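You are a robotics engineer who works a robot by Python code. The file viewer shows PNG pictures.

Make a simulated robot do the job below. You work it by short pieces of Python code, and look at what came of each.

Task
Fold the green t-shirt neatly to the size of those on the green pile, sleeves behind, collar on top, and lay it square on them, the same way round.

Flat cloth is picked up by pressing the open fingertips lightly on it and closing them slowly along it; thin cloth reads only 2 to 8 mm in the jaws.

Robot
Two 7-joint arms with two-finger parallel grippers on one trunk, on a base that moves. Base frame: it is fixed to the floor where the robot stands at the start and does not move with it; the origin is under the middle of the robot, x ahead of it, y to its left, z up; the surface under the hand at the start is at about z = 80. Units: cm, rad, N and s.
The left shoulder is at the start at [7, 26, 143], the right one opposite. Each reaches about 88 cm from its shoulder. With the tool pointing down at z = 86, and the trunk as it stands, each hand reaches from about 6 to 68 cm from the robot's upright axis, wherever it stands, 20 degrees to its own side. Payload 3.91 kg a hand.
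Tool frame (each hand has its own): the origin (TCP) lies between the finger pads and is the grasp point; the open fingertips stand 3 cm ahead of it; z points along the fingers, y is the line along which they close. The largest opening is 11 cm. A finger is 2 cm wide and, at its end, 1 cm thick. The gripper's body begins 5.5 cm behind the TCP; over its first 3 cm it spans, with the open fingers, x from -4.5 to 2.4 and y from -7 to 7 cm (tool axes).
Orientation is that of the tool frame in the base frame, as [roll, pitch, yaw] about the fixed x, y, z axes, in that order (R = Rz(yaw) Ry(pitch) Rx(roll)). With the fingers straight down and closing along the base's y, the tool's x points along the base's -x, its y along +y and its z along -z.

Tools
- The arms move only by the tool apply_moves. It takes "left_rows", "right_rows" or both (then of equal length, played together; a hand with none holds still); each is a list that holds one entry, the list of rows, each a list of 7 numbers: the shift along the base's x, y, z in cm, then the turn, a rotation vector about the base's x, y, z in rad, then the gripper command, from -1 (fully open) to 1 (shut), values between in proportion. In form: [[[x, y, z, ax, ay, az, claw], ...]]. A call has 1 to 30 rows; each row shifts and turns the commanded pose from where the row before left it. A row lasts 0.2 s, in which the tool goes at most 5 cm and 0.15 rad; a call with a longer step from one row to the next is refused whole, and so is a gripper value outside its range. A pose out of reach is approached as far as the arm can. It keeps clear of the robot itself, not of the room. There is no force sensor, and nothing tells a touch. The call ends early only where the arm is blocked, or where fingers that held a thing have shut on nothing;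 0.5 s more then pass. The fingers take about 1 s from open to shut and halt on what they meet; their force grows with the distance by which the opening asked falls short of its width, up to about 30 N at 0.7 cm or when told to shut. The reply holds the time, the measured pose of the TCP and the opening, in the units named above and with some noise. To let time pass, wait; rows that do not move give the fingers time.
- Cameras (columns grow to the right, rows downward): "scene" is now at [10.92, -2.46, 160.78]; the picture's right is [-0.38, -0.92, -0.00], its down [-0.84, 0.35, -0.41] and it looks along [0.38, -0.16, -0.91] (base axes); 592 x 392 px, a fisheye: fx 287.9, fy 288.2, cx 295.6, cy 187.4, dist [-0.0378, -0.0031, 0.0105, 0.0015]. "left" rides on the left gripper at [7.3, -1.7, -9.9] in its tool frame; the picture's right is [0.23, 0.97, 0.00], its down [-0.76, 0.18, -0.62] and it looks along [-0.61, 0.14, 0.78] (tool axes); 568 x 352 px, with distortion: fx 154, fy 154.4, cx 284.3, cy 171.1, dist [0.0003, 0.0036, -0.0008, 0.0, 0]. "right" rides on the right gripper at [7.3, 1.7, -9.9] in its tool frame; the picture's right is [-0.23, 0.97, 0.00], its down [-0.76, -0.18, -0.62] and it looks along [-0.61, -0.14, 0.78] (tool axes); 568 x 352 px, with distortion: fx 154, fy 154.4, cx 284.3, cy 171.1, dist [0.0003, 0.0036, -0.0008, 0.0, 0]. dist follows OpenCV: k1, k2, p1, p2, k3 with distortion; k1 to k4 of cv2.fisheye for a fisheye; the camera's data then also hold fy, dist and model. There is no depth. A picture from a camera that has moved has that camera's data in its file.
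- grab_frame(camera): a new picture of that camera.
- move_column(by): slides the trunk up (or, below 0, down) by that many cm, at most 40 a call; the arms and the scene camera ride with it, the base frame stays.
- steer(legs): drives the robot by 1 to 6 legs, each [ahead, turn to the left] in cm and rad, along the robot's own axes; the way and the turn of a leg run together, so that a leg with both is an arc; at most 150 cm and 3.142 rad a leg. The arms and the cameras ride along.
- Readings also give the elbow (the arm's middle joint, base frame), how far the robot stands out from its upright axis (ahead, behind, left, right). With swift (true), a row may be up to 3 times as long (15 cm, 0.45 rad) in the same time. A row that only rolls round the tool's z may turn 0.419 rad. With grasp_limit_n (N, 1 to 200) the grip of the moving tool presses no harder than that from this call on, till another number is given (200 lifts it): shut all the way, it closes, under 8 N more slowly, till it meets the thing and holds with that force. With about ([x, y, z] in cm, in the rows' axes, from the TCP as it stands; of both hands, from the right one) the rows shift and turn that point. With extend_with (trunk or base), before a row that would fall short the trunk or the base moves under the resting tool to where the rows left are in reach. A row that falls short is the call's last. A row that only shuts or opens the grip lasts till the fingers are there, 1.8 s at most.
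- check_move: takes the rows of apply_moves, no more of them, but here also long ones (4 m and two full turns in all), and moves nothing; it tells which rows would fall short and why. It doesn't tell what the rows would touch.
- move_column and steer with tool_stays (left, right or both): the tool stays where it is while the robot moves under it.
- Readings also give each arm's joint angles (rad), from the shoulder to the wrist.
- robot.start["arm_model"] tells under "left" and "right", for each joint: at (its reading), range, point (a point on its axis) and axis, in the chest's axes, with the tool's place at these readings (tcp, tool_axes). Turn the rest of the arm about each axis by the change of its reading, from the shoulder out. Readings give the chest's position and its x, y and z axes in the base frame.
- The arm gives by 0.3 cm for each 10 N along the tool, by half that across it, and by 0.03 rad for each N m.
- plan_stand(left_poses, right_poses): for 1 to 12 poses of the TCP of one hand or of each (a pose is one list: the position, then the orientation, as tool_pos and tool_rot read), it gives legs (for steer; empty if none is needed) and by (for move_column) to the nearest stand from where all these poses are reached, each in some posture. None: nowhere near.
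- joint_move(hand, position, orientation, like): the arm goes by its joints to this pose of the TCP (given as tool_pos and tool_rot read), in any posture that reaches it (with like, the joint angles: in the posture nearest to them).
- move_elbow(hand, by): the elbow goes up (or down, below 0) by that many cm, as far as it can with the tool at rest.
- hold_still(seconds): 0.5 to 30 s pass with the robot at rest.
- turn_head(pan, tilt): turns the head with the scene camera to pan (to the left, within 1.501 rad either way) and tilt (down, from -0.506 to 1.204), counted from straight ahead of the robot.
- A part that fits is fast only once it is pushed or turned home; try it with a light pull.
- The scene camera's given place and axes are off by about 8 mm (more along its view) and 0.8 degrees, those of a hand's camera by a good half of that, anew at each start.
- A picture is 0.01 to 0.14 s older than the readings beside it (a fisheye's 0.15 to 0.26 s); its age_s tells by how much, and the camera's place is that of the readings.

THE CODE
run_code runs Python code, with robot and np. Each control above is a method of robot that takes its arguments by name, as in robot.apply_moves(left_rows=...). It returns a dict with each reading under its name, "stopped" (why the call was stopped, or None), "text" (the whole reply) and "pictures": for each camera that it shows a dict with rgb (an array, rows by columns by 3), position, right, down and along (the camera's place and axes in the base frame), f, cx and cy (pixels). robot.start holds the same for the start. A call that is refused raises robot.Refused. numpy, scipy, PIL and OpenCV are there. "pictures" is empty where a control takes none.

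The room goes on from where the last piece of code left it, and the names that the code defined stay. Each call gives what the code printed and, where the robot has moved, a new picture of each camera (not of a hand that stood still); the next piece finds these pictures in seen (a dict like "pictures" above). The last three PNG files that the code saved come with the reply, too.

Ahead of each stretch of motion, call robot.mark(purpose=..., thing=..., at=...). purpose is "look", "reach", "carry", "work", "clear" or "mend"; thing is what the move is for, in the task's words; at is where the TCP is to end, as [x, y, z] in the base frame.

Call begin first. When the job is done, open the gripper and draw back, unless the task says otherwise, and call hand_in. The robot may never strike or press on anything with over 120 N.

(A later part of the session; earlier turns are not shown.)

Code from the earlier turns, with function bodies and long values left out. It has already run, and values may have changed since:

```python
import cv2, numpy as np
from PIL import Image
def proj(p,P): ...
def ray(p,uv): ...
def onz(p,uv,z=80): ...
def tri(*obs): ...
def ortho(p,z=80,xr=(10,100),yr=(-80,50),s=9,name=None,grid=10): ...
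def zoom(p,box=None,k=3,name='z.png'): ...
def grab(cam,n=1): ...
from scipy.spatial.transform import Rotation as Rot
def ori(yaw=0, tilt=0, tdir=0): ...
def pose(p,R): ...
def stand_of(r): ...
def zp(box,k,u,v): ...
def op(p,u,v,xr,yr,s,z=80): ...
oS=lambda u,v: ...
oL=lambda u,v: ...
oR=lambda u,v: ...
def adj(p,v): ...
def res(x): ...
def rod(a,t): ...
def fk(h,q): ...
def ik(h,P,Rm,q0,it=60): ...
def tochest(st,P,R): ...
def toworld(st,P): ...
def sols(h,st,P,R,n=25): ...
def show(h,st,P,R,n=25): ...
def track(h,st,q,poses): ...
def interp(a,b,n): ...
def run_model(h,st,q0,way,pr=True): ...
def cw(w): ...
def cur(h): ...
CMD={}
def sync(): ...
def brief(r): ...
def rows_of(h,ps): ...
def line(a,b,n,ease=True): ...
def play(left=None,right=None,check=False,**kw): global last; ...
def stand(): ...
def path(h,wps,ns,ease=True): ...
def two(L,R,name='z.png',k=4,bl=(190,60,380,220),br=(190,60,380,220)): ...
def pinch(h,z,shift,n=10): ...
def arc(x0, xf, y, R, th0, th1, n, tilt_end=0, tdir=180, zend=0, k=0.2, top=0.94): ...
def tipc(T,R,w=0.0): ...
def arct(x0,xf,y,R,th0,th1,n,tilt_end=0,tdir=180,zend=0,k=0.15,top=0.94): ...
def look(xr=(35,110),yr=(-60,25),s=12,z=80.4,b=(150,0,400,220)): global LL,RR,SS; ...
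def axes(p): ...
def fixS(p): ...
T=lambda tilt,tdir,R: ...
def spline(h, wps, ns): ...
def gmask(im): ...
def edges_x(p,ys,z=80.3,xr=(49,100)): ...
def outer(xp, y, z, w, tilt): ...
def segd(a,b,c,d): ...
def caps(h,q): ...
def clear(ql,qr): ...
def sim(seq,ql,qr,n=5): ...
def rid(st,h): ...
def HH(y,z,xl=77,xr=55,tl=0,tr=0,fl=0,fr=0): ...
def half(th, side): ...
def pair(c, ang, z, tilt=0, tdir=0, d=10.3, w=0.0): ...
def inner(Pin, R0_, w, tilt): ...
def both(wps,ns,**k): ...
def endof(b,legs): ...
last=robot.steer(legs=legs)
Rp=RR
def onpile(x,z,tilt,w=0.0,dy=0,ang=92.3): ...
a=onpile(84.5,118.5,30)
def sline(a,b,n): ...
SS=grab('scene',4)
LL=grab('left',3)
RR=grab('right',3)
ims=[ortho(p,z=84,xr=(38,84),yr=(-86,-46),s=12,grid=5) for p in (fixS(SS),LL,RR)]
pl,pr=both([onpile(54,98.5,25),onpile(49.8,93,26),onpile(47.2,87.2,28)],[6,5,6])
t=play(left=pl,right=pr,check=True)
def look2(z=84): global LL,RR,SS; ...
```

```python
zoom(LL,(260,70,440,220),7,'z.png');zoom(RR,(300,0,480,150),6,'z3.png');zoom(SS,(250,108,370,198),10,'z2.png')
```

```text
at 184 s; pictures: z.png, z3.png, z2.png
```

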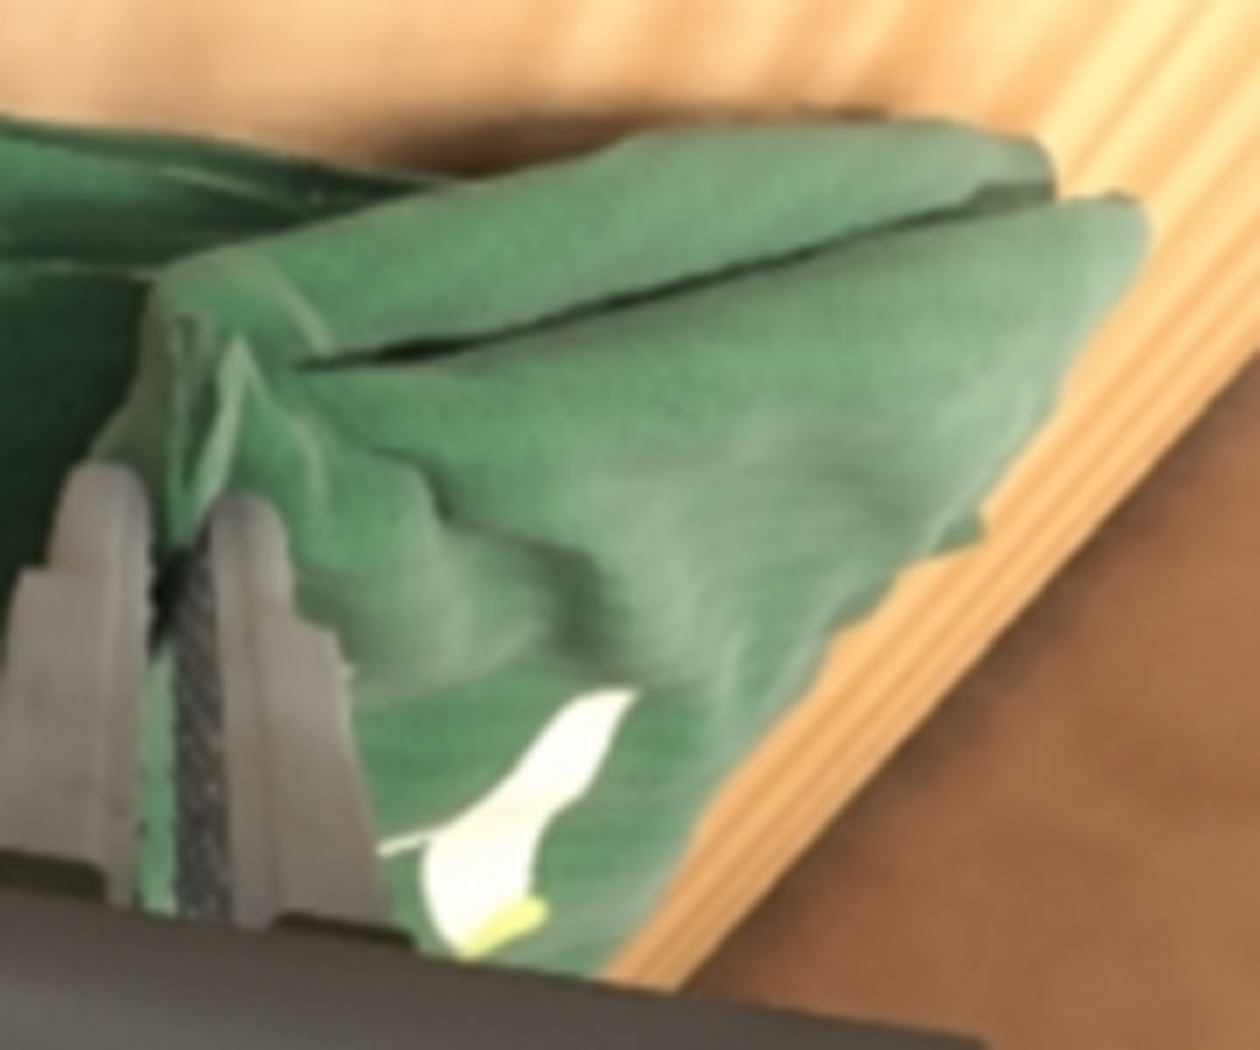

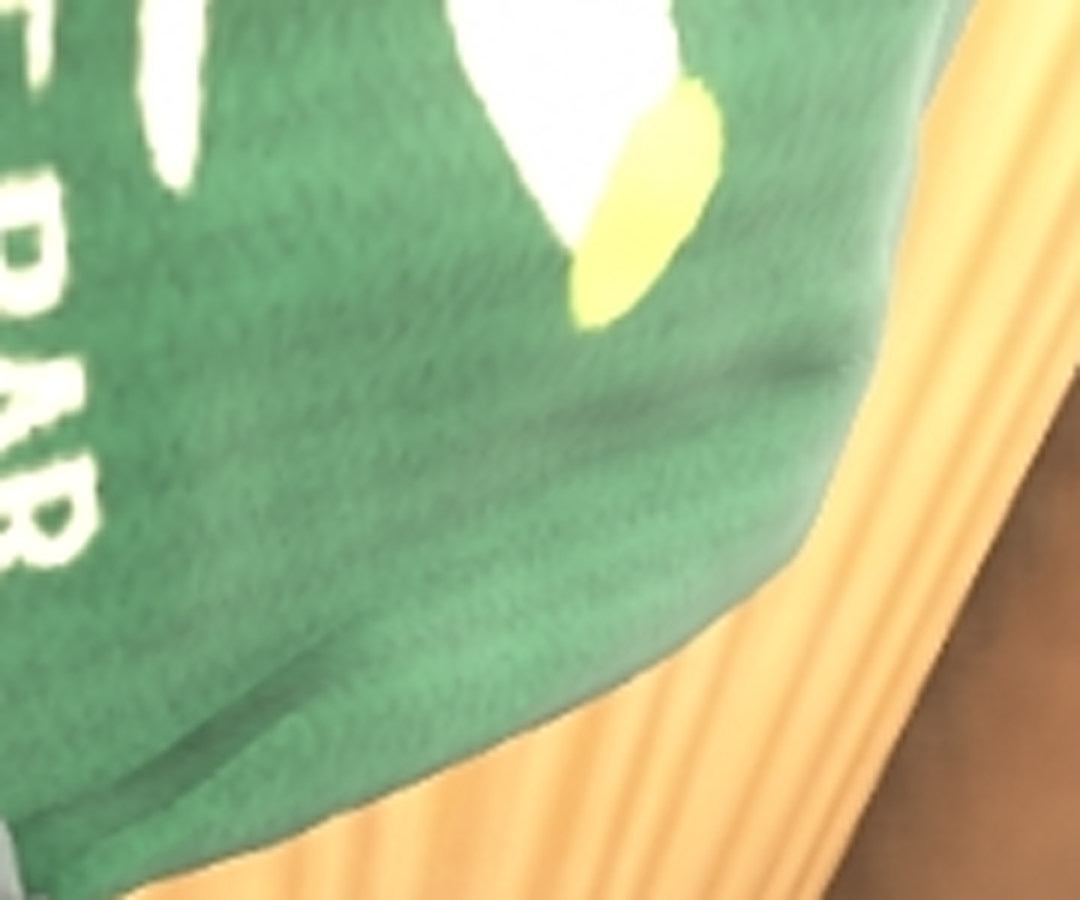

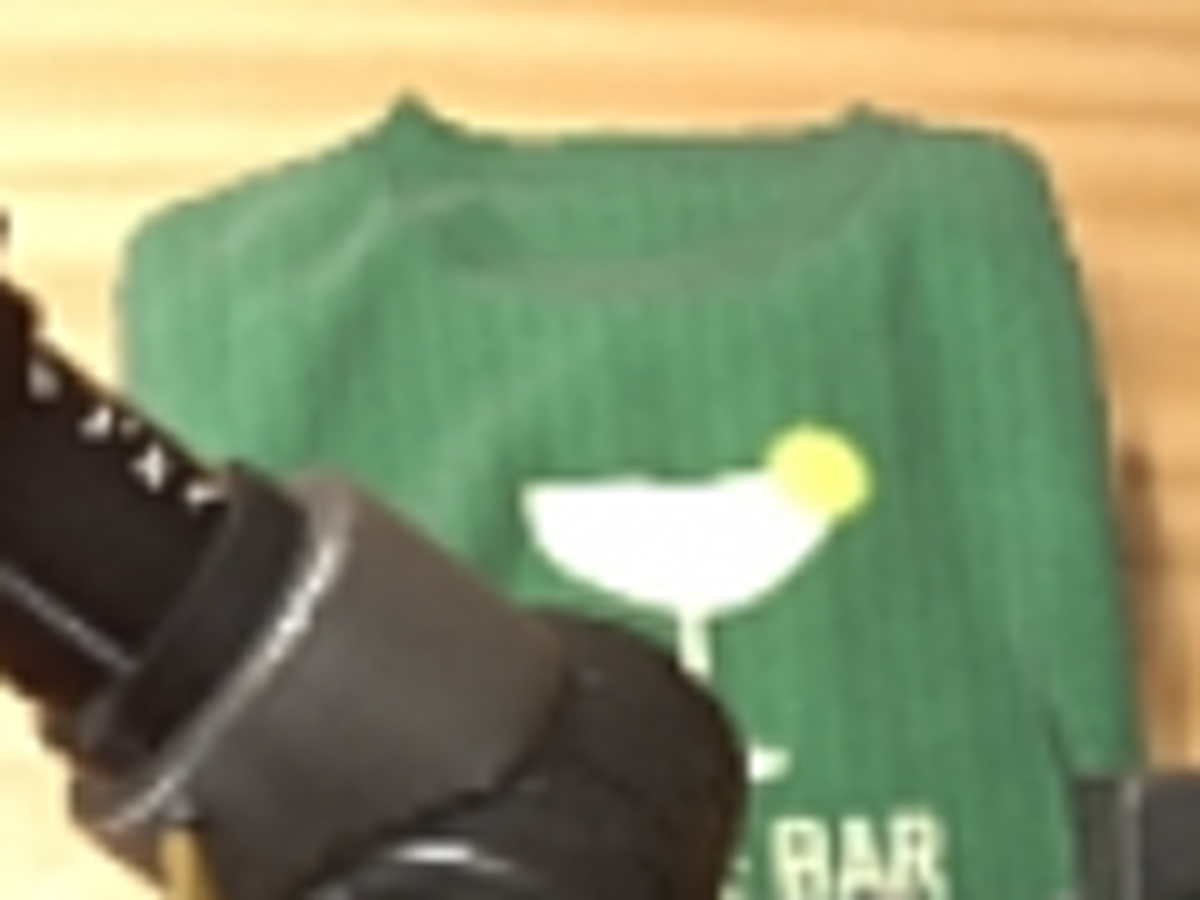

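```python
F_=fixS(SS);s_=lambda u,v:(F_,zp((250,108),10,u,v));l_=lambda u,v:(LL,zp((260,70),7,u,v));r_=lambda u,v:(RR,zp((300,0),6,u,v))
print('lime',tri(s_(820,473),r_(647,203),l_(502,925)))
print('glassL',tri(s_(520,483),l_(640,692)))
print('neckL',tri(s_(408,92),l_(985,540)))
print('shoulderL',tri(s_(130,235),l_(1148,215)))
print('shoulderR',tri(s_(1035,150),r_(800,555)))
print('R of BAR',tri(s_(945,825),r_(100,530)))
print('hemL at z 81.5..83.5',[onz(LL,zp((260,70),7,1040,145),z).round(1) for z in (81.5,82.5,83.5)],[onz(LL,zp((260,70),7,800,122),z).round(1) for z in (81.5,82.5,83.5)])
```

```text
lime (array([ 63.68, -72.82,  86.21]), [0.38, 0.42, 0.27])
glassL (array([ 63.87, -64.09,  85.42]), [0.01, 0.01])
neckL (array([ 80.32, -60.91,  84.18]), [0.22, 0.22])
shoulderL (array([ 74.69, -51.53,  84.14]), [0.31, 0.31])
shoulderR (array([ 76.92, -81.82,  84.89]), [0.24, 0.24])
R of BAR (array([ 50.66, -74.7 ,  88.65]), [0.49, 0.49])
hemL at z 81.5..83.5 [array([ 73.4, -50.6,  81.5]), array([ 71.3, -50.6,  82.5]), array([ 69.2, -50.6,  83.5])] [array([ 63.5, -51.6,  81.5]), array([ 62. , -51.6,  82.5]), array([ 60.5, -51.5,  83.5])]
at 184 s; pictures: none, as the robot has not moved
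```

```python
YL=-32.0
def lane(x,z,tilt=0,d=10.35,w=0.0,yr=-90,lean=0,yc=None):
    yc=YL if yc is None else yc
    return tipc((x,yc+d,z),T(tilt,0,T(lean,-90,ori(-90))),w),tipc((x,yc-d,z),T(tilt,0,T(lean,90,ori(yr))),w)
st0=stand();ql=np.array(last['left_joint angles']);qr=np.array(last['right_joint angles'])
ql,qr=sim([(st0,CMD['left'],CMD['right']),(st0,*onpile(56,99,24)),(st0,*onpile(65,111,18)),(st0,*onpile(62,119,10)),(st0,*onpile(50,119,-5))],ql,qr)
A_=(5,-35,0,0);B_=(5,-35,0,-14);C_=(26,-35,0,-20)
ql,qr=sim([(A_,*lane(47,119,-5)),(A_,*lane(31,116,-22)),(A_,*lane(36,111,-22)),(A_,*lane(50,101,-15)),(B_,*lane(50,101,-15)),(B_,*lane(58,92,-12)),(B_,*lane(63,82.5,-10)),(B_,*lane(67,83,-3)),(B_,*lane(58,90,0)),(B_,*lane(50,90,0,yr=180)),(B_,*lane(40,88,0,d=13,yr=90)),(B_,*lane(35,81,0,d=13,yr=90)),(B_,*lane(50,97,0,d=13,yr=90)),(C_,*lane(71,104,0,d=13,yr=90)),(C_,*lane(94,82,5,d=13,yr=90))],ql,qr)
```

```text
[  7 -60  -2   0] [ 45 -58  90] err 0.0 0.0 clr [ 6.2 14.1] L [ 1.2 -0.2 -2.3  1.7 -1.3 -0.9  2.1] R [ 1.1  0.4 -2.2  1.9 -0.6 -1.1 -2. ] ez 126 126
[  7 -60  -2   0] [ 54 -58 102] err 0.0 0.0 clr [ 6.2 15. ] L [ 1.5 -0.  -2.1  1.8 -1.3 -0.6  1.9] R [ 1.4  0.4 -2.   2.  -1.1 -0.7 -1.8] ez 137 136
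[  7 -60  -2   0] [ 64 -57 114] err 0.0 0.0 clr [ 6.2 22.5] L [ 1.7  0.1 -1.9  1.6 -1.3 -0.2  1.6] R [ 1.7  0.4 -1.8  1.7 -1.2 -0.3 -1.9] ez 147 145
[  7 -60  -2   0] [ 61 -57 122] err 0.0 0.0 clr [ 6.2 26.3] L [ 1.8  0.1 -1.8  1.6 -1.4  0.1  1.6] R [ 1.8  0.4 -1.8  1.8 -1.4  0.  -1.9] ez 152 151
[  7 -60  -2   0] [ 50 -58 122] err 0.0 0.0 clr [ 6.2 21.1] L [ 1.8  0.1 -1.7  1.9 -1.4  0.3  1.9] R [ 1.8  0.5 -1.7  2.1 -1.4  0.3 -1.6] ez 151 151
[  5 -35   0   0] [ 47 -22 122] err 0.0 0.0 clr [ 6.3 20.8] L [ 1.8  0.4 -1.7  2.1 -1.4  0.3  1.7] R [ 1.8  0.2 -1.7  2.  -1.4  0.3 -1.4] ez 151 151
[  5 -35   0   0] [ 32 -22 119] err 0.0 0.0 clr [6.2 8.3] L [ 1.7  0.4 -1.6  2.4 -1.3  0.4  2.1] R [ 1.6  0.2 -1.6  2.3 -1.3  0.4 -1. ] ez 146 145
[  5 -35   0   0] [ 37 -22 114] err 0.0 0.0 clr [6.2 9.3] L [ 1.6  0.4 -1.7  2.2 -1.3  0.3  1.8] R [ 1.6  0.2 -1.7  2.1 -1.3  0.3 -1.2] ez 142 142
[  5 -35   0   0] [ 51 -22 104] err 0.0 0.0 clr [ 6.2 15.8] L [ 1.5  0.3 -1.9  1.6 -1.3  0.1  1.3] R [ 1.5  0.1 -1.9  1.5 -1.3  0.2 -1.8] ez 138 138
[  5 -35   0 -14] [ 51 -22 104] err 0.0 0.0 clr [ 6.2 25.8] L [ 1.7  0.3 -1.8  1.8 -1.4  0.4  1.4] R [ 1.7  0.2 -1.8  1.7 -1.4  0.4 -1.7] ez 134 134
[  5 -35   0 -14] [ 59 -22  95] err 0.0 0.0 clr [ 6.2 27. ] L [ 1.6  0.2 -1.9  1.3 -1.3  0.3  1.1] R [ 1.6  0.1 -1.9  1.2 -1.3  0.3 -2. ] ez 128 129
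[  5 -35   0 -14] [ 64 -22  85] err 0.0 0.0 clr [ 5.9 24.8] L [ 1.4  0.  -2.1  0.8 -1.2  0.4  0.9] R [ 1.4 -0.1 -2.2  0.7 -1.2  0.5 -2.2] ez 122 121
[  5 -35   0 -14] [ 67 -22  86] err 0.0 0.0 clr [ 6.  24.7] L [ 1.4  0.  -2.1  0.8 -1.1  0.3  0.9] R [ 1.4 -0.2 -2.2  0.6 -1.1  0.4 -2.2] ez 122 121
[  5 -35   0 -14] [ 58 -22  93] err 0.0 0.0 clr [ 6.2 25.7] L [ 1.6  0.3 -1.9  1.6 -1.2 -0.   1.3] R [ 1.5  0.1 -1.9  1.5 -1.2  0.  -1.8] ez 127 127
[  5 -35   0 -14] [ 50 -22  93] err 0.0 0.0 clr [ 6.8 23.5] L [ 1.5  0.3 -1.9  1.9 -1.3 -0.1  1.6] R [ 1.4  0.2 -1.7  1.8 -1.4 -0.2  0. ] ez 127 123
[  5 -35   0 -14] [ 40 -19  91] err 0.0 0.0 clr [ 8.1 14.6] L [ 1.5  0.4 -1.9  2.3 -1.3 -0.3  1.9] R [ 1.4  0.2 -1.8  2.2 -1.4 -0.3  1.9] ez 124 121
[  5 -35   0 -14] [ 35 -19  84] err 0.0 0.0 clr [12.2 11.4] L [ 1.3  0.3 -2.   2.2 -1.3 -0.6  1.9] R [ 1.2  0.2 -1.9  2.1 -1.4 -0.5  2. ] ez 117 115
[  5 -35   0 -14] [ 50 -19 100] err 0.0 0.0 clr [12.9 14. ] L [ 1.7  0.4 -1.8  2.  -1.3 -0.   1.6] R [ 1.6  0.3 -1.7  1.9 -1.4 -0.   1.7] ez 132 130
[ 26 -35   0 -20] [ 71 -19 107] err 0.0 0.0 clr [15.  22.8] L [ 1.9  0.4 -1.7  2.1 -1.4  0.3  1.6] R [ 1.9  0.3 -1.7  2.  -1.4  0.3  1.7] ez 135 135
[ 26 -35   0 -20] [ 94 -19  85] err 0.0 0.0 clr [11.9 25.5] L [ 1.5  0.1 -2.1  0.7 -1.1  0.2  0.8] R [ 1.5 -0.1 -2.1  0.6 -1.1  0.3  0.8] ez 119 118
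at 184 s; pictures: none, as the robot has not moved
```

```python
robot.mark(purpose="mend",thing="take the too wide green t-shirt back to the table to tighten its side fold",at=[47,-22,122])
pl,pr=both([onpile(50.5,93,26),onpile(57,102,22),onpile(63,112,16),onpile(60,118.8,8),onpile(52,119,0)],[5,6,6,6,7])
t=play(left=pl,right=pr,check=True)
if 'every row' in t:
    play(left=pl,right=pr)
    Sh=grab('scene',3);Lh=grab('left',2)
    b=last['robot x, y, heading'];goal=(5.5,-35,0.0);hh=np.arctan2(goal[1]-b[1],goal[0]-b[0]);dd=np.hypot(goal[1]-b[1],goal[0]-b[0])
    zoom(Sh,(200,60,420,260),4,'z0.png');print(hh,dd)
    if not last['stopped'] and min(last['left_finger_gap'],last['right_finger_gap'])>0.3:
        last=robot.steer(legs=[[0,float(hh-b[2])],[float(dd),0],[0,float(-hh)]]);brief(last);sync()
    look(xr=(32,90),yr=(-95,-40),s=14,z=83.2);zoom(SS,(180,40,480,280),3,'z.png')
```

```text
every row is in reach
stopped None t 191.4 base [7.28, -59.64, -0.041] chest z 142.78
  left [51.55, -57.91, 121.99] [-3.14, 0.003, 1.611] gap 0.61 q [1.934, 0.096, -1.848, 1.932, -1.215, 0.255, 1.915] elb [51.4, -35.0, 155.5]
  right [52.33, -78.64, 121.95] [3.138, -0.003, 1.614] gap 0.68 q [1.988, 0.424, -1.97, 2.087, -1.19, 0.222, -1.597] elb [46.0, -100.4, 156.2]
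1.6429113128905009 24.70421016749979
stopped None t 203.7 base [6.97, -35.11, -0.017] chest z 142.77
  left [50.95, -32.38, 122.01] [-3.14, 0.0, 1.632] gap 0.49 q [1.934, 0.094, -1.847, 1.932, -1.22, 0.257, 1.913] elb [50.3, -9.5, 155.5]
  right [52.26, -53.13, 121.92] [-3.142, -0.003, 1.628] gap 0.68 q [1.986, 0.424, -1.969, 2.082, -1.192, 0.223, -1.593] elb [46.3, -75.0, 156.1]
at 205 s; pictures: scene, right, left, z0.png, o.png, z.png
```

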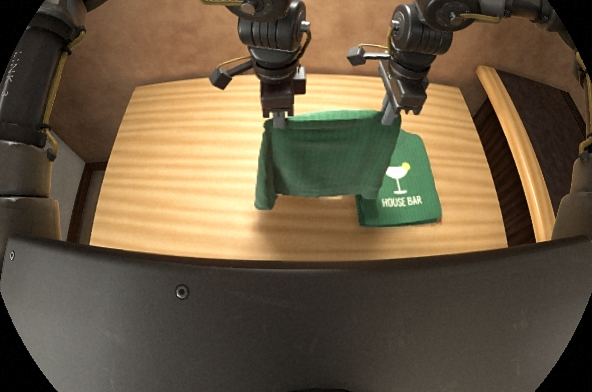

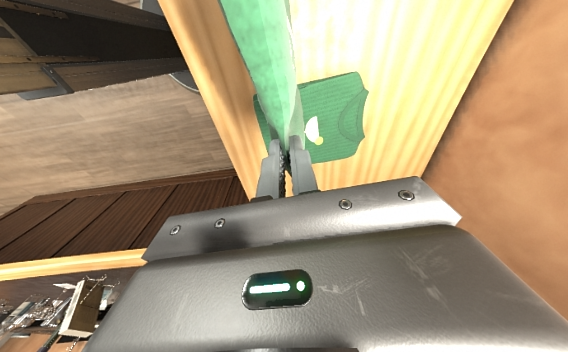

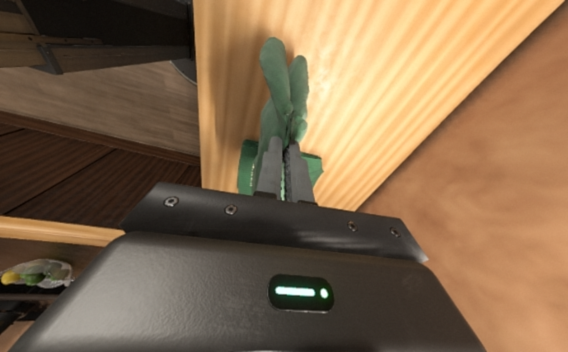

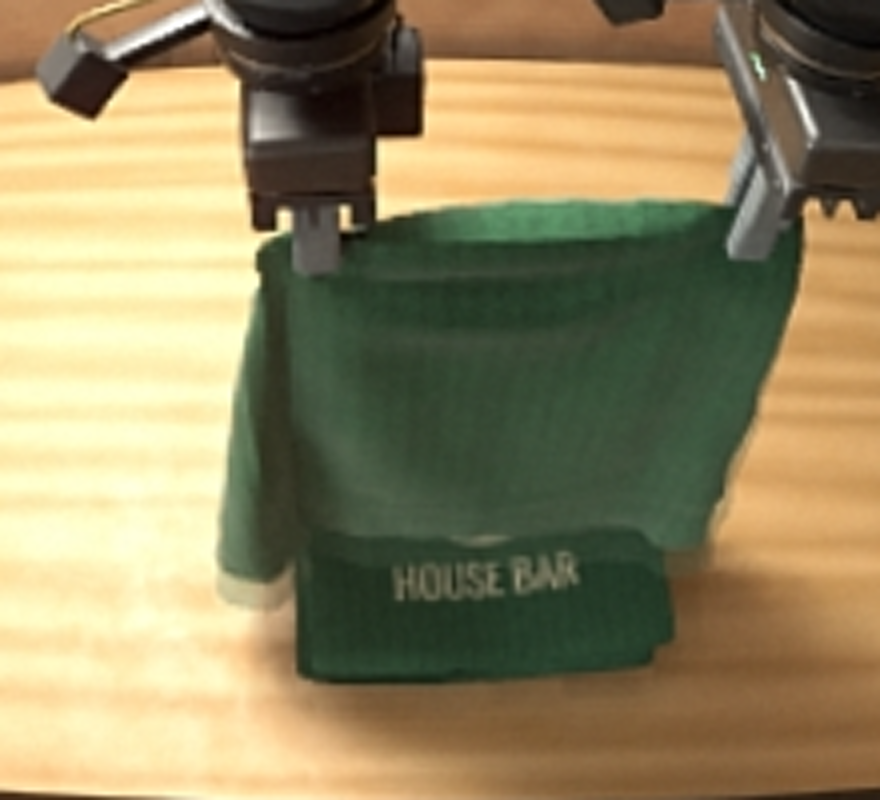

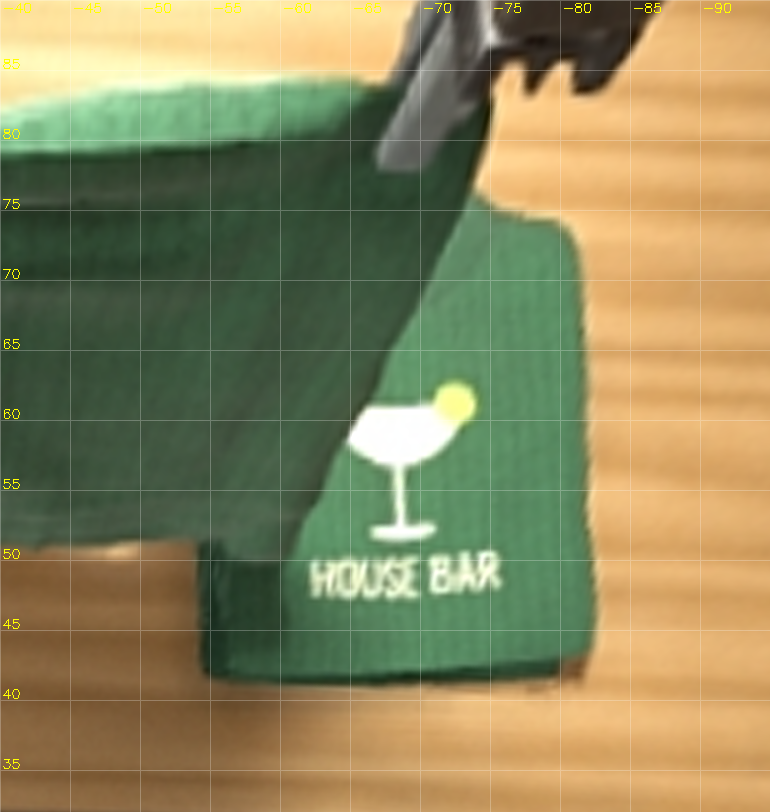

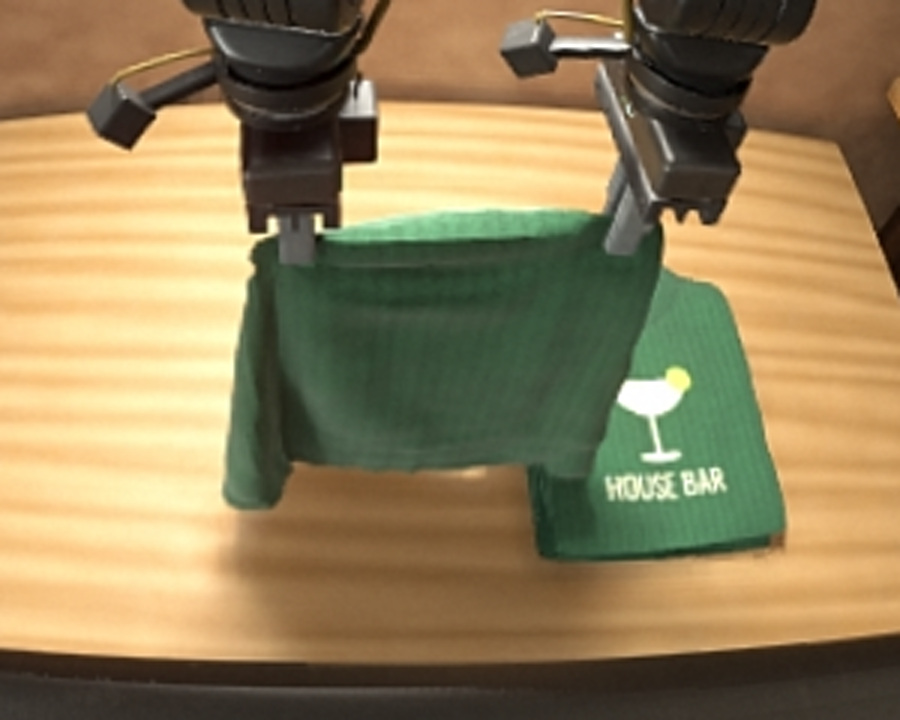

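```python
robot.mark(purpose="mend",thing="lay the green t-shirt face down on the table",at=[64,-21.6,85.5])
a=lane(29,116,-22)
pl=sline(CMD['left'],a[0],16);pr=sline(CMD['right'],a[1],16)
sv=dict(CMD);CMD['left']=pl[-1];CMD['right']=pr[-1]
ql_,qr_=both([lane(33,111,-22),lane(42,105.5,-18),lane(49.5,100,-15)],[4,5,5]);CMD.update(sv)
pl+=ql_;pr+=qr_
t=play(left=pl,right=pr,check=True)
if 'every row' in t:
    play(left=pl,right=pr)
    last=robot.move_column(by=-13,tool_stays='both');sync()
    pl,pr=both([lane(55,95,-14),lane(59.5,90,-13),lane(62.6,85,-12),lane(63.8,82.2,-10)],[4,4,4,3])
    t=play(left=pl,right=pr,check=True)
    if 'every row' in t: play(left=pl,right=pr)
    look(xr=(24,80),yr=(-60,-5),s=14,z=81.2);two(LL,RR,k=2.2,bl=(0,0,380,230),br=(0,0,380,230))
```

```text
left hand would fall short: row 13, 14, 15 (row 13: joint 4 at its end (1 is at the shoulder); short by 0.4 cm and 0.0 rad; another posture of the arm reaches the last pose; with extend_with the robot looks for a place from which the rows are in reach)
at 205 s; pictures: scene
```

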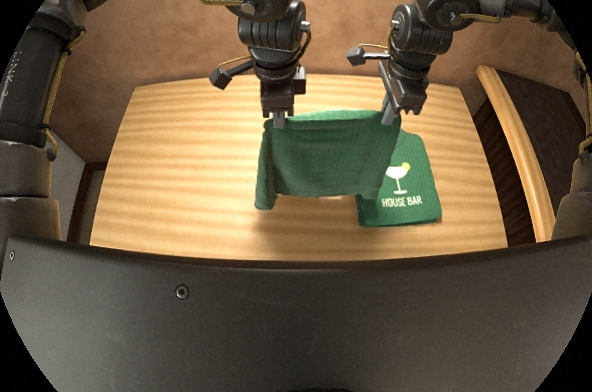

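```python
robot.mark(purpose="mend",thing="lay the green t-shirt face down on the table",at=[64,-21.6,85.5])
a=lane(30.3,115.5,-29)
pl=sline(CMD['left'],a[0],16);pr=sline(CMD['right'],a[1],16)
sv=dict(CMD);CMD['left']=pl[-1];CMD['right']=pr[-1]
ql_,qr_=both([lane(33.5,111,-26),lane(42.5,105.5,-20),lane(50,100,-15)],[4,5,5]);CMD.update(sv)
pl+=ql_;pr+=qr_
t=play(left=pl,right=pr,check=True)
if 'every row' in t:
    play(left=pl,right=pr)
    last=robot.move_column(by=-13,tool_stays='both');sync()
    pl,pr=both([lane(55.3,95,-14),lane(59.7,90,-13),lane(62.7,85,-12),lane(63.9,82.2,-10)],[4,4,4,3])
    t=play(left=pl,right=pr,check=True)
    if 'every row' in t: play(left=pl,right=pr)
    look(xr=(24,80),yr=(-60,-5),s=14,z=81.2);two(LL,RR,k=2.0,bl=(0,0,380,230),br=(0,0,380,230))
```

```text
every row is in reach
stopped None t 211.3 base [6.97, -35.11, -0.017] chest z 142.74
  left [50.75, -21.64, 102.82] [-2.876, 0.004, 1.572] gap 0.47 q [1.538, 0.297, -2.059, 1.719, -1.117, 0.161, 1.426] elb [51.6, -1.7, 140.1]
  right [50.86, -42.36, 102.9] [-2.876, 0.0, 1.576] gap 0.68 q [1.573, 0.056, -2.122, 1.581, -1.037, 0.26, -1.646] elb [51.4, -61.7, 141.2]
every row is in reach
stopped None t 218.1 base [6.97, -35.11, -0.017] chest z 129.72
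  left [64.46, -21.67, 85.13] [-2.971, -0.002, 1.569] gap 0.47 q [1.457, 0.082, -2.196, 1.007, -1.056, 0.368, 1.023] elb [52.0, -9.6, 123.6]
  right [64.35, -42.36, 85.1] [-2.969, 0.0, 1.572] gap 0.68 q [1.431, -0.166, -2.293, 0.775, -1.038, 0.52, -2.089] elb [49.9, -53.6, 122.5]
at 221 s; pictures: scene, right, left, o.png, z.png
```

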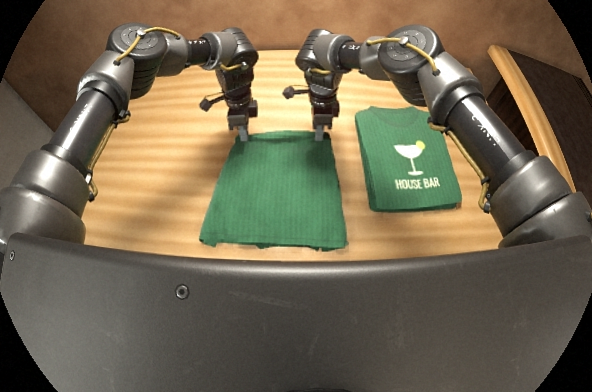

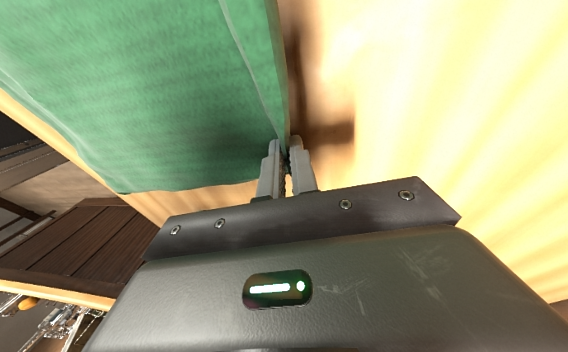

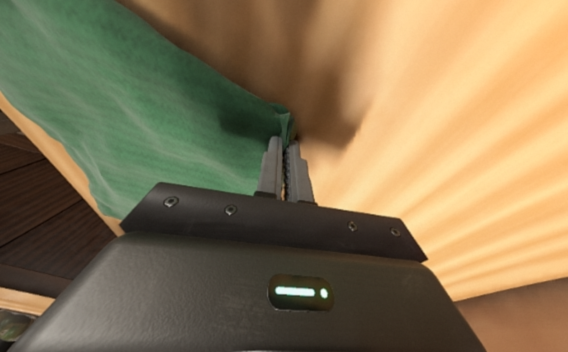

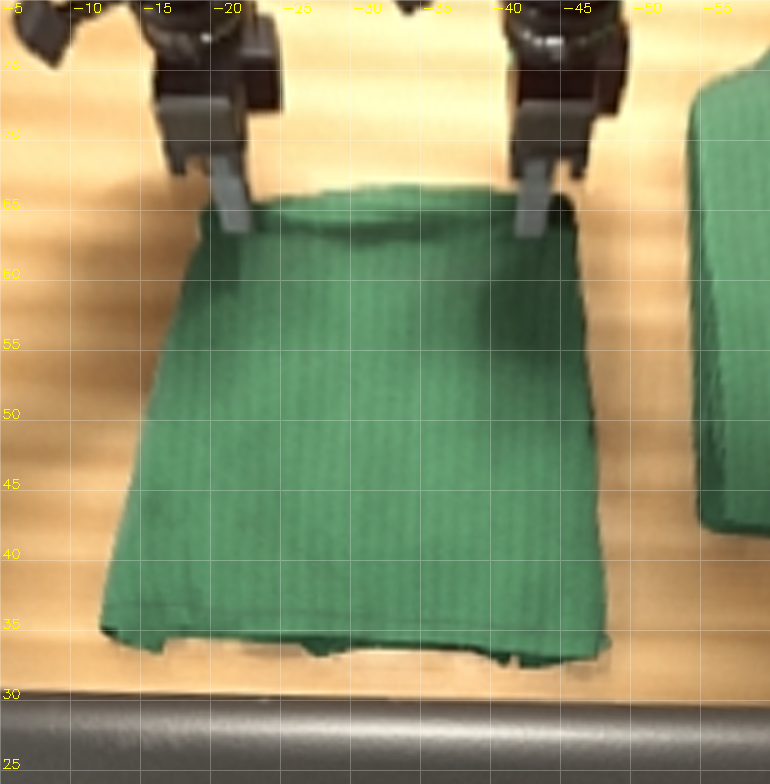

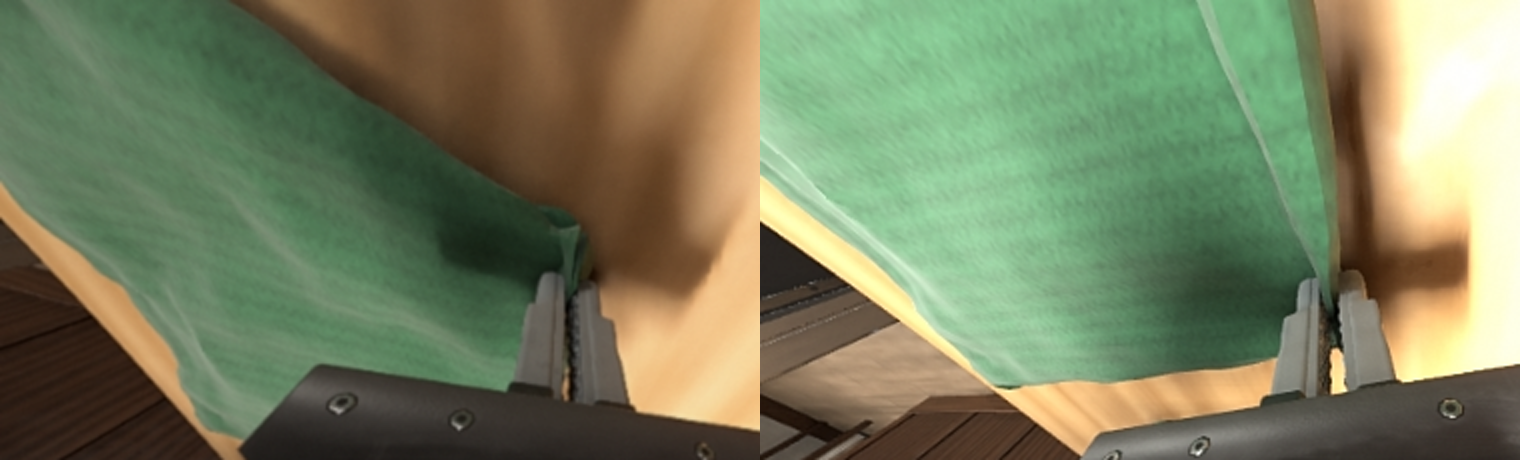

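```python
robot.mark(purpose="mend",thing="the hem corners of the green t-shirt, to open the half fold",at=[36.5,-14.8,88])
Y=ori(-90)
pl=spline('left',[tipc((66.6,-21.65,82.3),T(-3,0,Y),4.5),tipc((65.5,-21.3,87),Y,4.5),tipc((50,-18,88.5),Y,4.5),tipc((37.3,-14.8,85.5),Y,4.5)],[5,4,7,7])
pr=spline('right',[tipc((66.6,-42.35,82.3),T(-3,0,Y),4.5),tipc((65.5,-42.5,87),Y,4.5),tipc((50,-44,88.5),Y,4.5),tipc((35.6,-45.3,85.5),Y,4.5)],[5,4,7,7])
t=play(left=pl,right=pr,check=True)
def look3(xr,yr,z,s=12,cams='SLR',b=(150,20,420,220)):
    global SS,LL,RR
    SS=grab('scene',4);LL=grab('left',3);RR=grab('right',3)
    D={'S':fixS(SS),'L':LL,'R':RR}
    Image.fromarray(np.hstack([ortho(D[c],z=z,xr=xr,yr=yr,s=s,grid=5) for c in cams])).save('o.png');two(LL,RR,k=2.8,bl=b,br=b)
if 'every row' in t:
    play(left=pl,right=pr);look3((26,50),(-54,-8),81,s=16,cams='LR')
```

```text
every row is in reach
stopped None t 226.5 base [6.97, -35.11, -0.017] chest z 129.87
  left [37.3, -14.89, 88.45] [3.135, -0.005, 1.571] gap 4.59 q [1.477, 0.403, -2.238, 2.377, -1.11, -0.559, 1.892] elb [50.2, 2.5, 124.6]
  right [35.56, -45.34, 88.42] [3.138, 0.003, 1.566] gap 4.55 q [1.429, 0.044, -2.112, 2.258, -1.227, -0.454, -0.981] elb [50.8, -61.2, 122.9]
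at 227 s; pictures: scene, right, left, o.png, z.png
```

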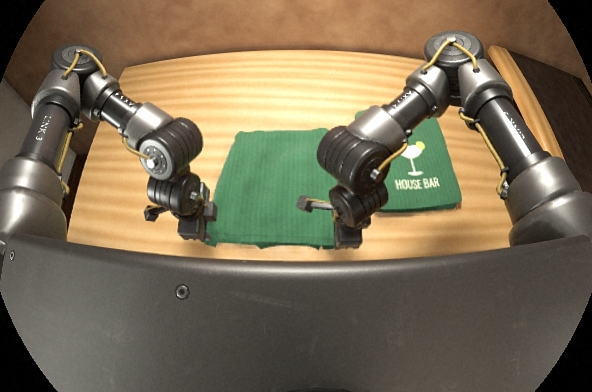

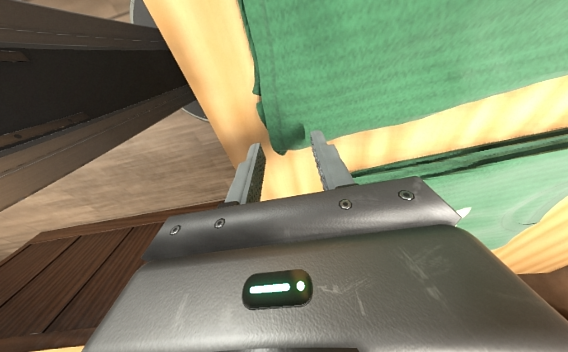

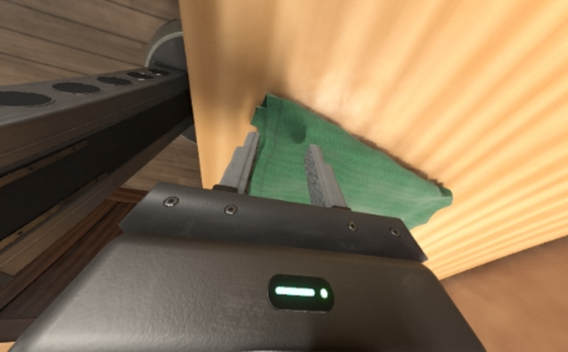

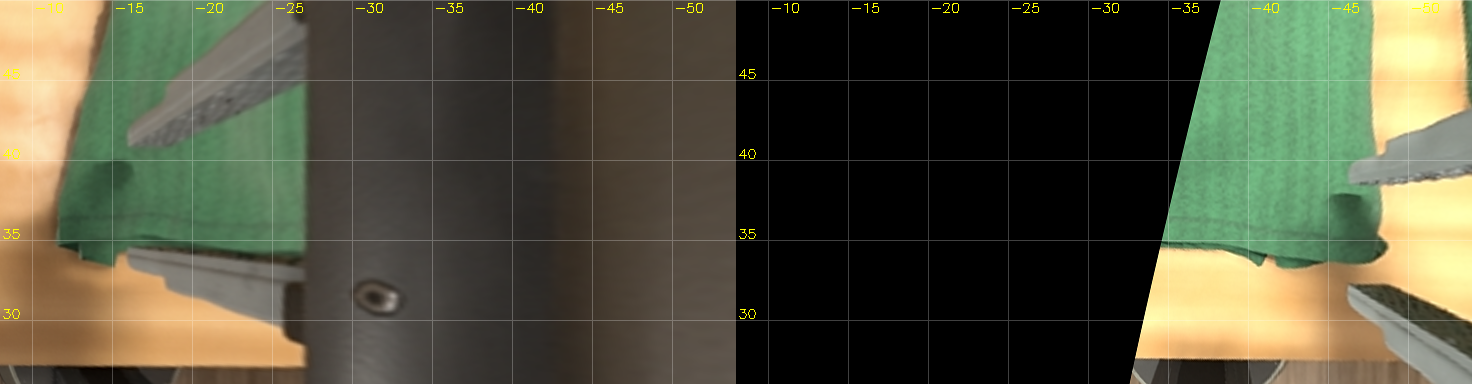

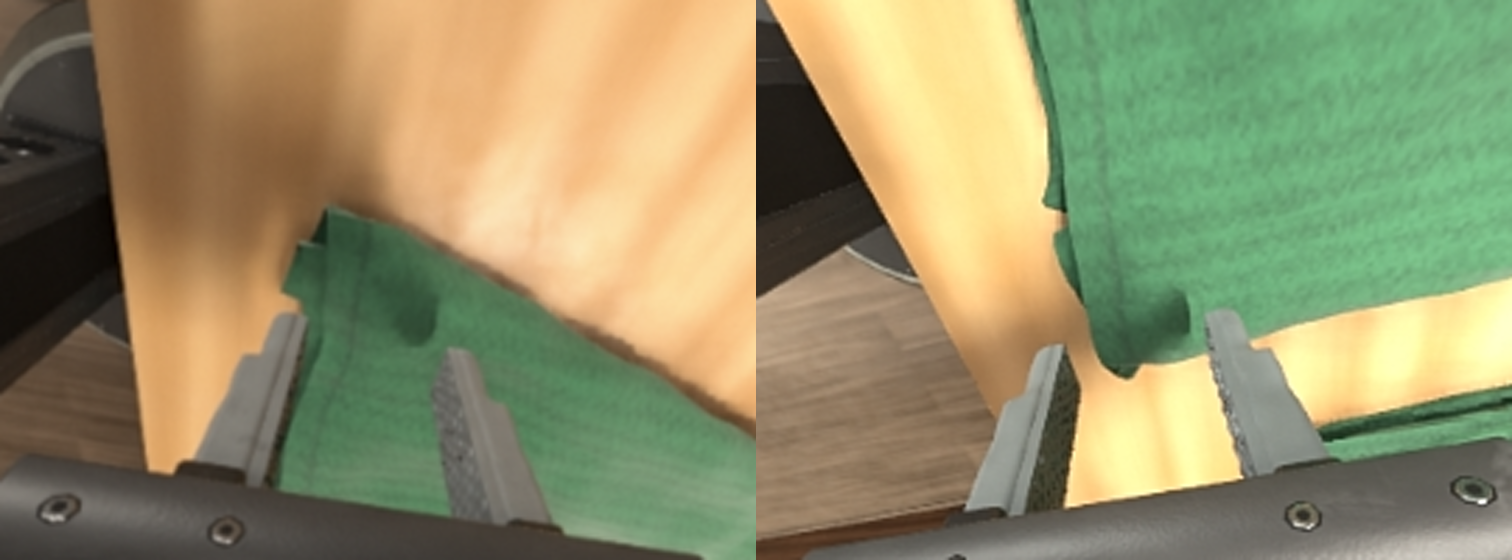

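```python
robot.mark(purpose="mend",thing="pinch the hem corners of the green t-shirt",at=[38.3,-13.8,83.4])
def keep(Pin,R,w,dirv,wmin=0.7):
    # pose with the pad tip of the finger on side dirv at Pin
    yv=R.as_matrix()[:,1];yv=yv*np.sign(yv@np.array(dirv,float))
    return tipc(np.array(Pin,float)-yv*max(w,wmin)/2,R,w)
X=(1,0,0)
Pil=np.array([38.7,-13.8,80.25]);Pir=np.array([37.6,-46.0,80.76])
pl=spline('left',[keep(Pil+[0,0,2.2],Y,4.2,X),keep(Pil,Y,4.2,X)],[4,4]);pr=spline('right',[keep(Pir+[0,0,2],T(7,0,Y),4.4,X),keep(Pir,T(7,0,Y),4.4,X)],[4,4])
play(left=pl,right=pr);LL=grab('left',2);RR=grab('right',2);two(LL,RR,name='z0.png')
if not last['stopped']:
    ws=list(np.linspace(1,0,12)[1:])+[0,0]
    pl=[keep(Pil,Y,4.2*s,X) for s in ws];pr=[keep(Pir,T(7*min(1,2*s),0,Y),4.4*s,X) for s in ws]
    play(left=pl,right=pr);LL=grab('left',2);RR=grab('right',2);two(LL,RR)
```

```text
stopped None t 228.8 base [6.97, -35.11, -0.017] chest z 129.78
  left [36.63, -13.82, 83.49] [3.128, -0.002, 1.569] gap 4.19 q [1.29, 0.496, -2.169, 2.262, -1.129, -0.658, 1.714] elb [47.5, 5.7, 118.6]
  right [35.06, -46.01, 83.48] [3.014, -0.004, 1.566] gap 4.37 q [1.304, 0.003, -2.227, 2.196, -1.257, -0.7, -0.946] elb [49.5, -59.8, 118.0]
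stopped None t 231.6 base [6.96, -35.11, -0.017] chest z 129.78
  left [38.2, -13.84, 83.49] [3.136, -0.005, 1.569] gap 0.32 q [1.306, 0.511, -2.147, 2.217, -1.114, -0.604, 1.651] elb [47.5, 6.2, 119.2]
  right [37.09, -45.96, 83.85] [3.133, -0.005, 1.573] gap 0.65 q [1.344, 0.106, -2.159, 2.114, -1.14, -0.511, -1.201] elb [50.0, -63.7, 119.6]
at 232 s; pictures: scene, right, left, z0.png, z.png
```

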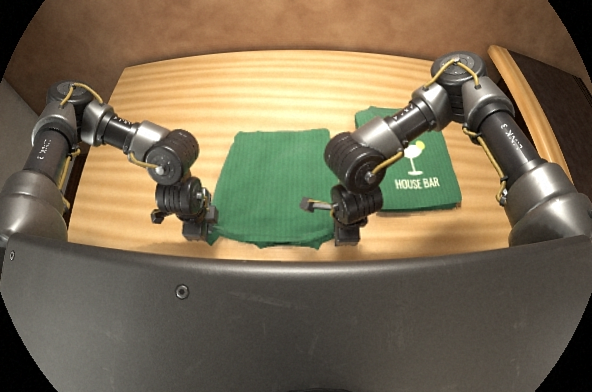

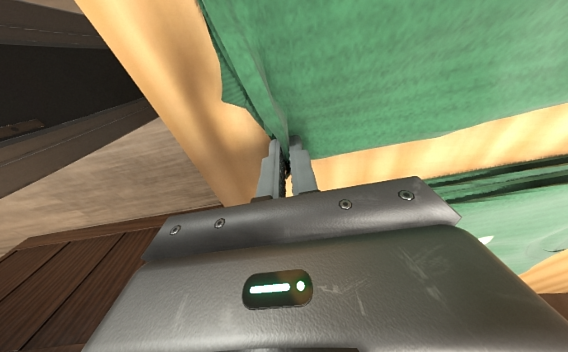

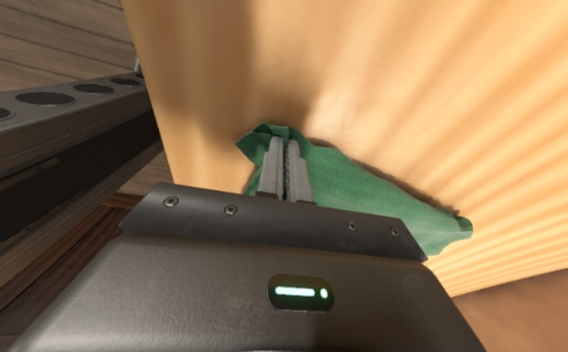

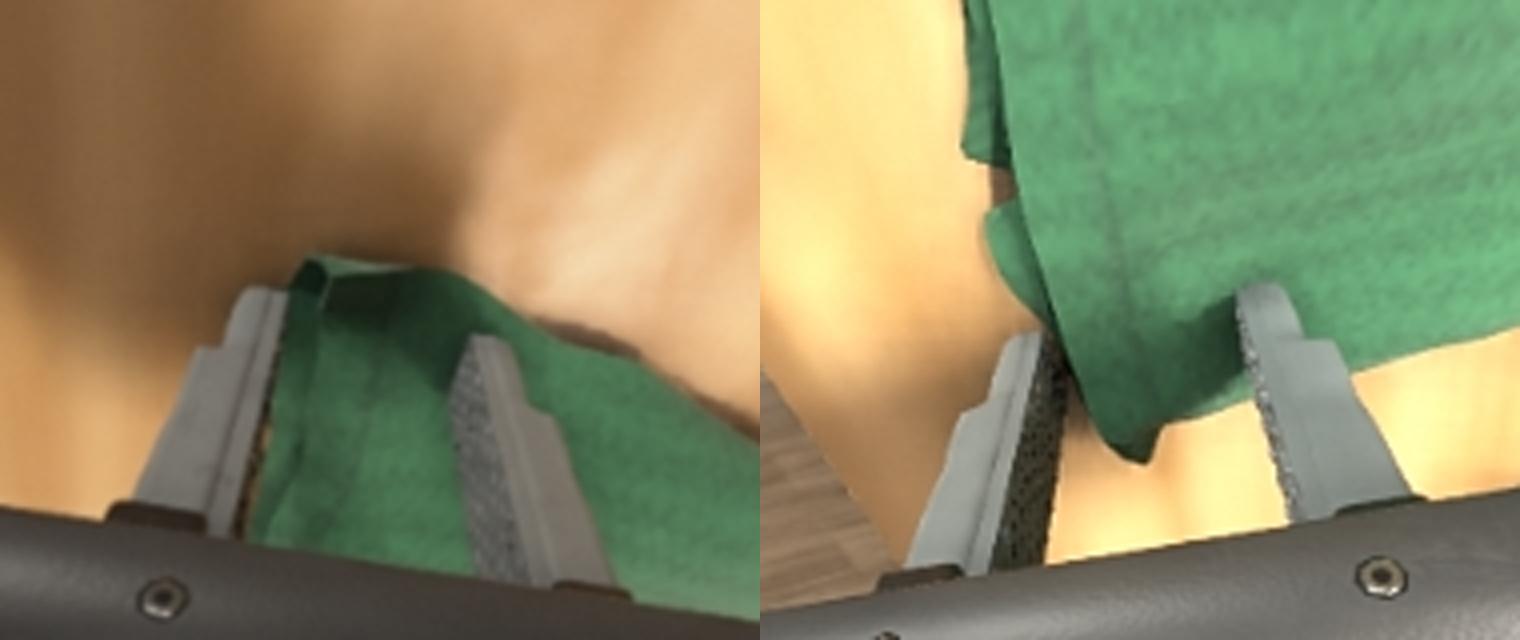

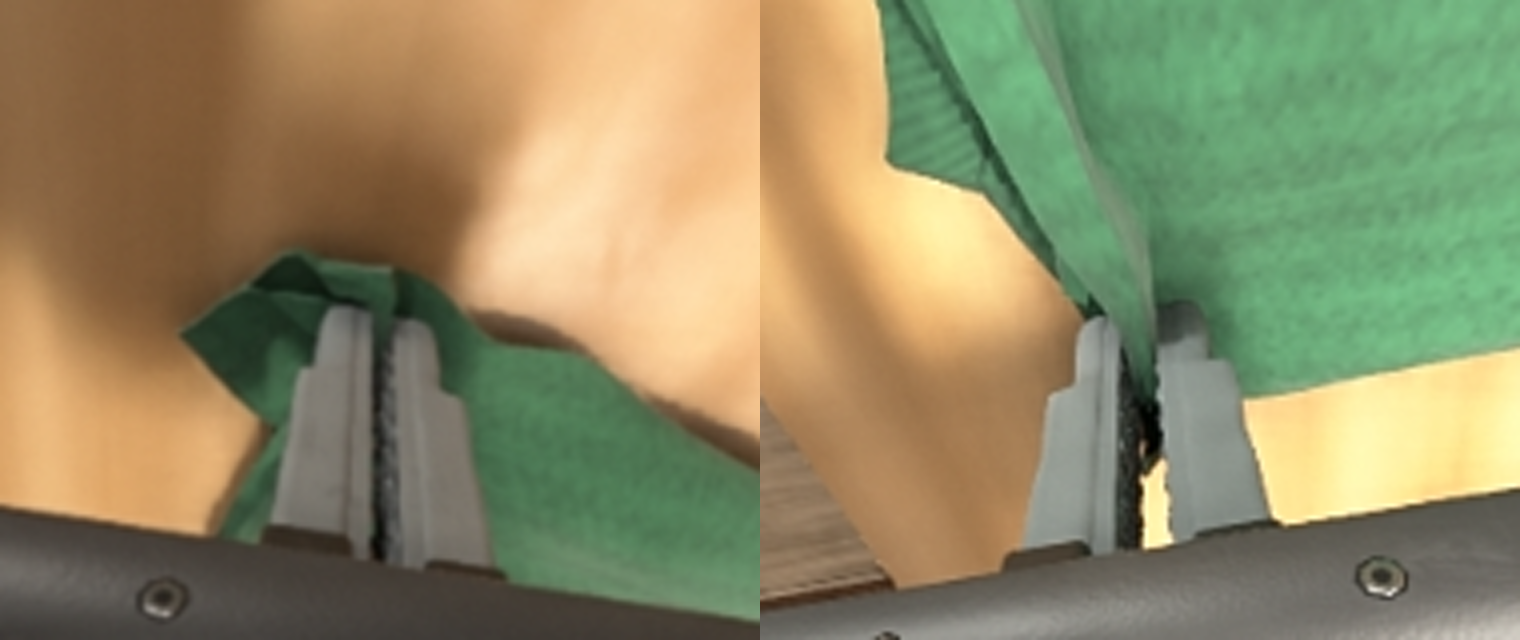

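```python
robot.mark(purpose="mend",thing="open the half fold of the green t-shirt",at=[95.5,-14,85])
pl=spline('left',[tipc((39.6,-13.8,83),Y),tipc((47,-13.9,91.5),Y),tipc((56.5,-14.1,100),Y)],[3,6,6])
pr=spline('right',[tipc((38.5,-46,83.3),Y),tipc((46.5,-46,92),Y),tipc((56.5,-46.1,100.8),Y)],[3,6,6])
t=play(left=pl,right=pr,check=True)
if 'every row' in t:
    play(left=pl,right=pr);look3((26,76),(-56,-6),81,s=16,cams='S')
```

```text
every row is in reach
stopped None t 235.3 base [6.97, -35.11, -0.017] chest z 129.85
  left [56.54, -14.08, 102.96] [3.138, -0.009, 1.571] gap 0.32 q [1.845, 0.517, -2.023, 1.941, -1.203, 0.105, 1.41] elb [48.2, 6.2, 137.8]
  right [56.48, -46.1, 103.74] [3.136, -0.005, 1.571] gap 0.65 q [1.813, 0.227, -1.934, 1.799, -1.215, 0.155, -1.602] elb [50.1, -67.9, 137.8]
at 236 s; pictures: scene, right, left, o.png, z.png
```

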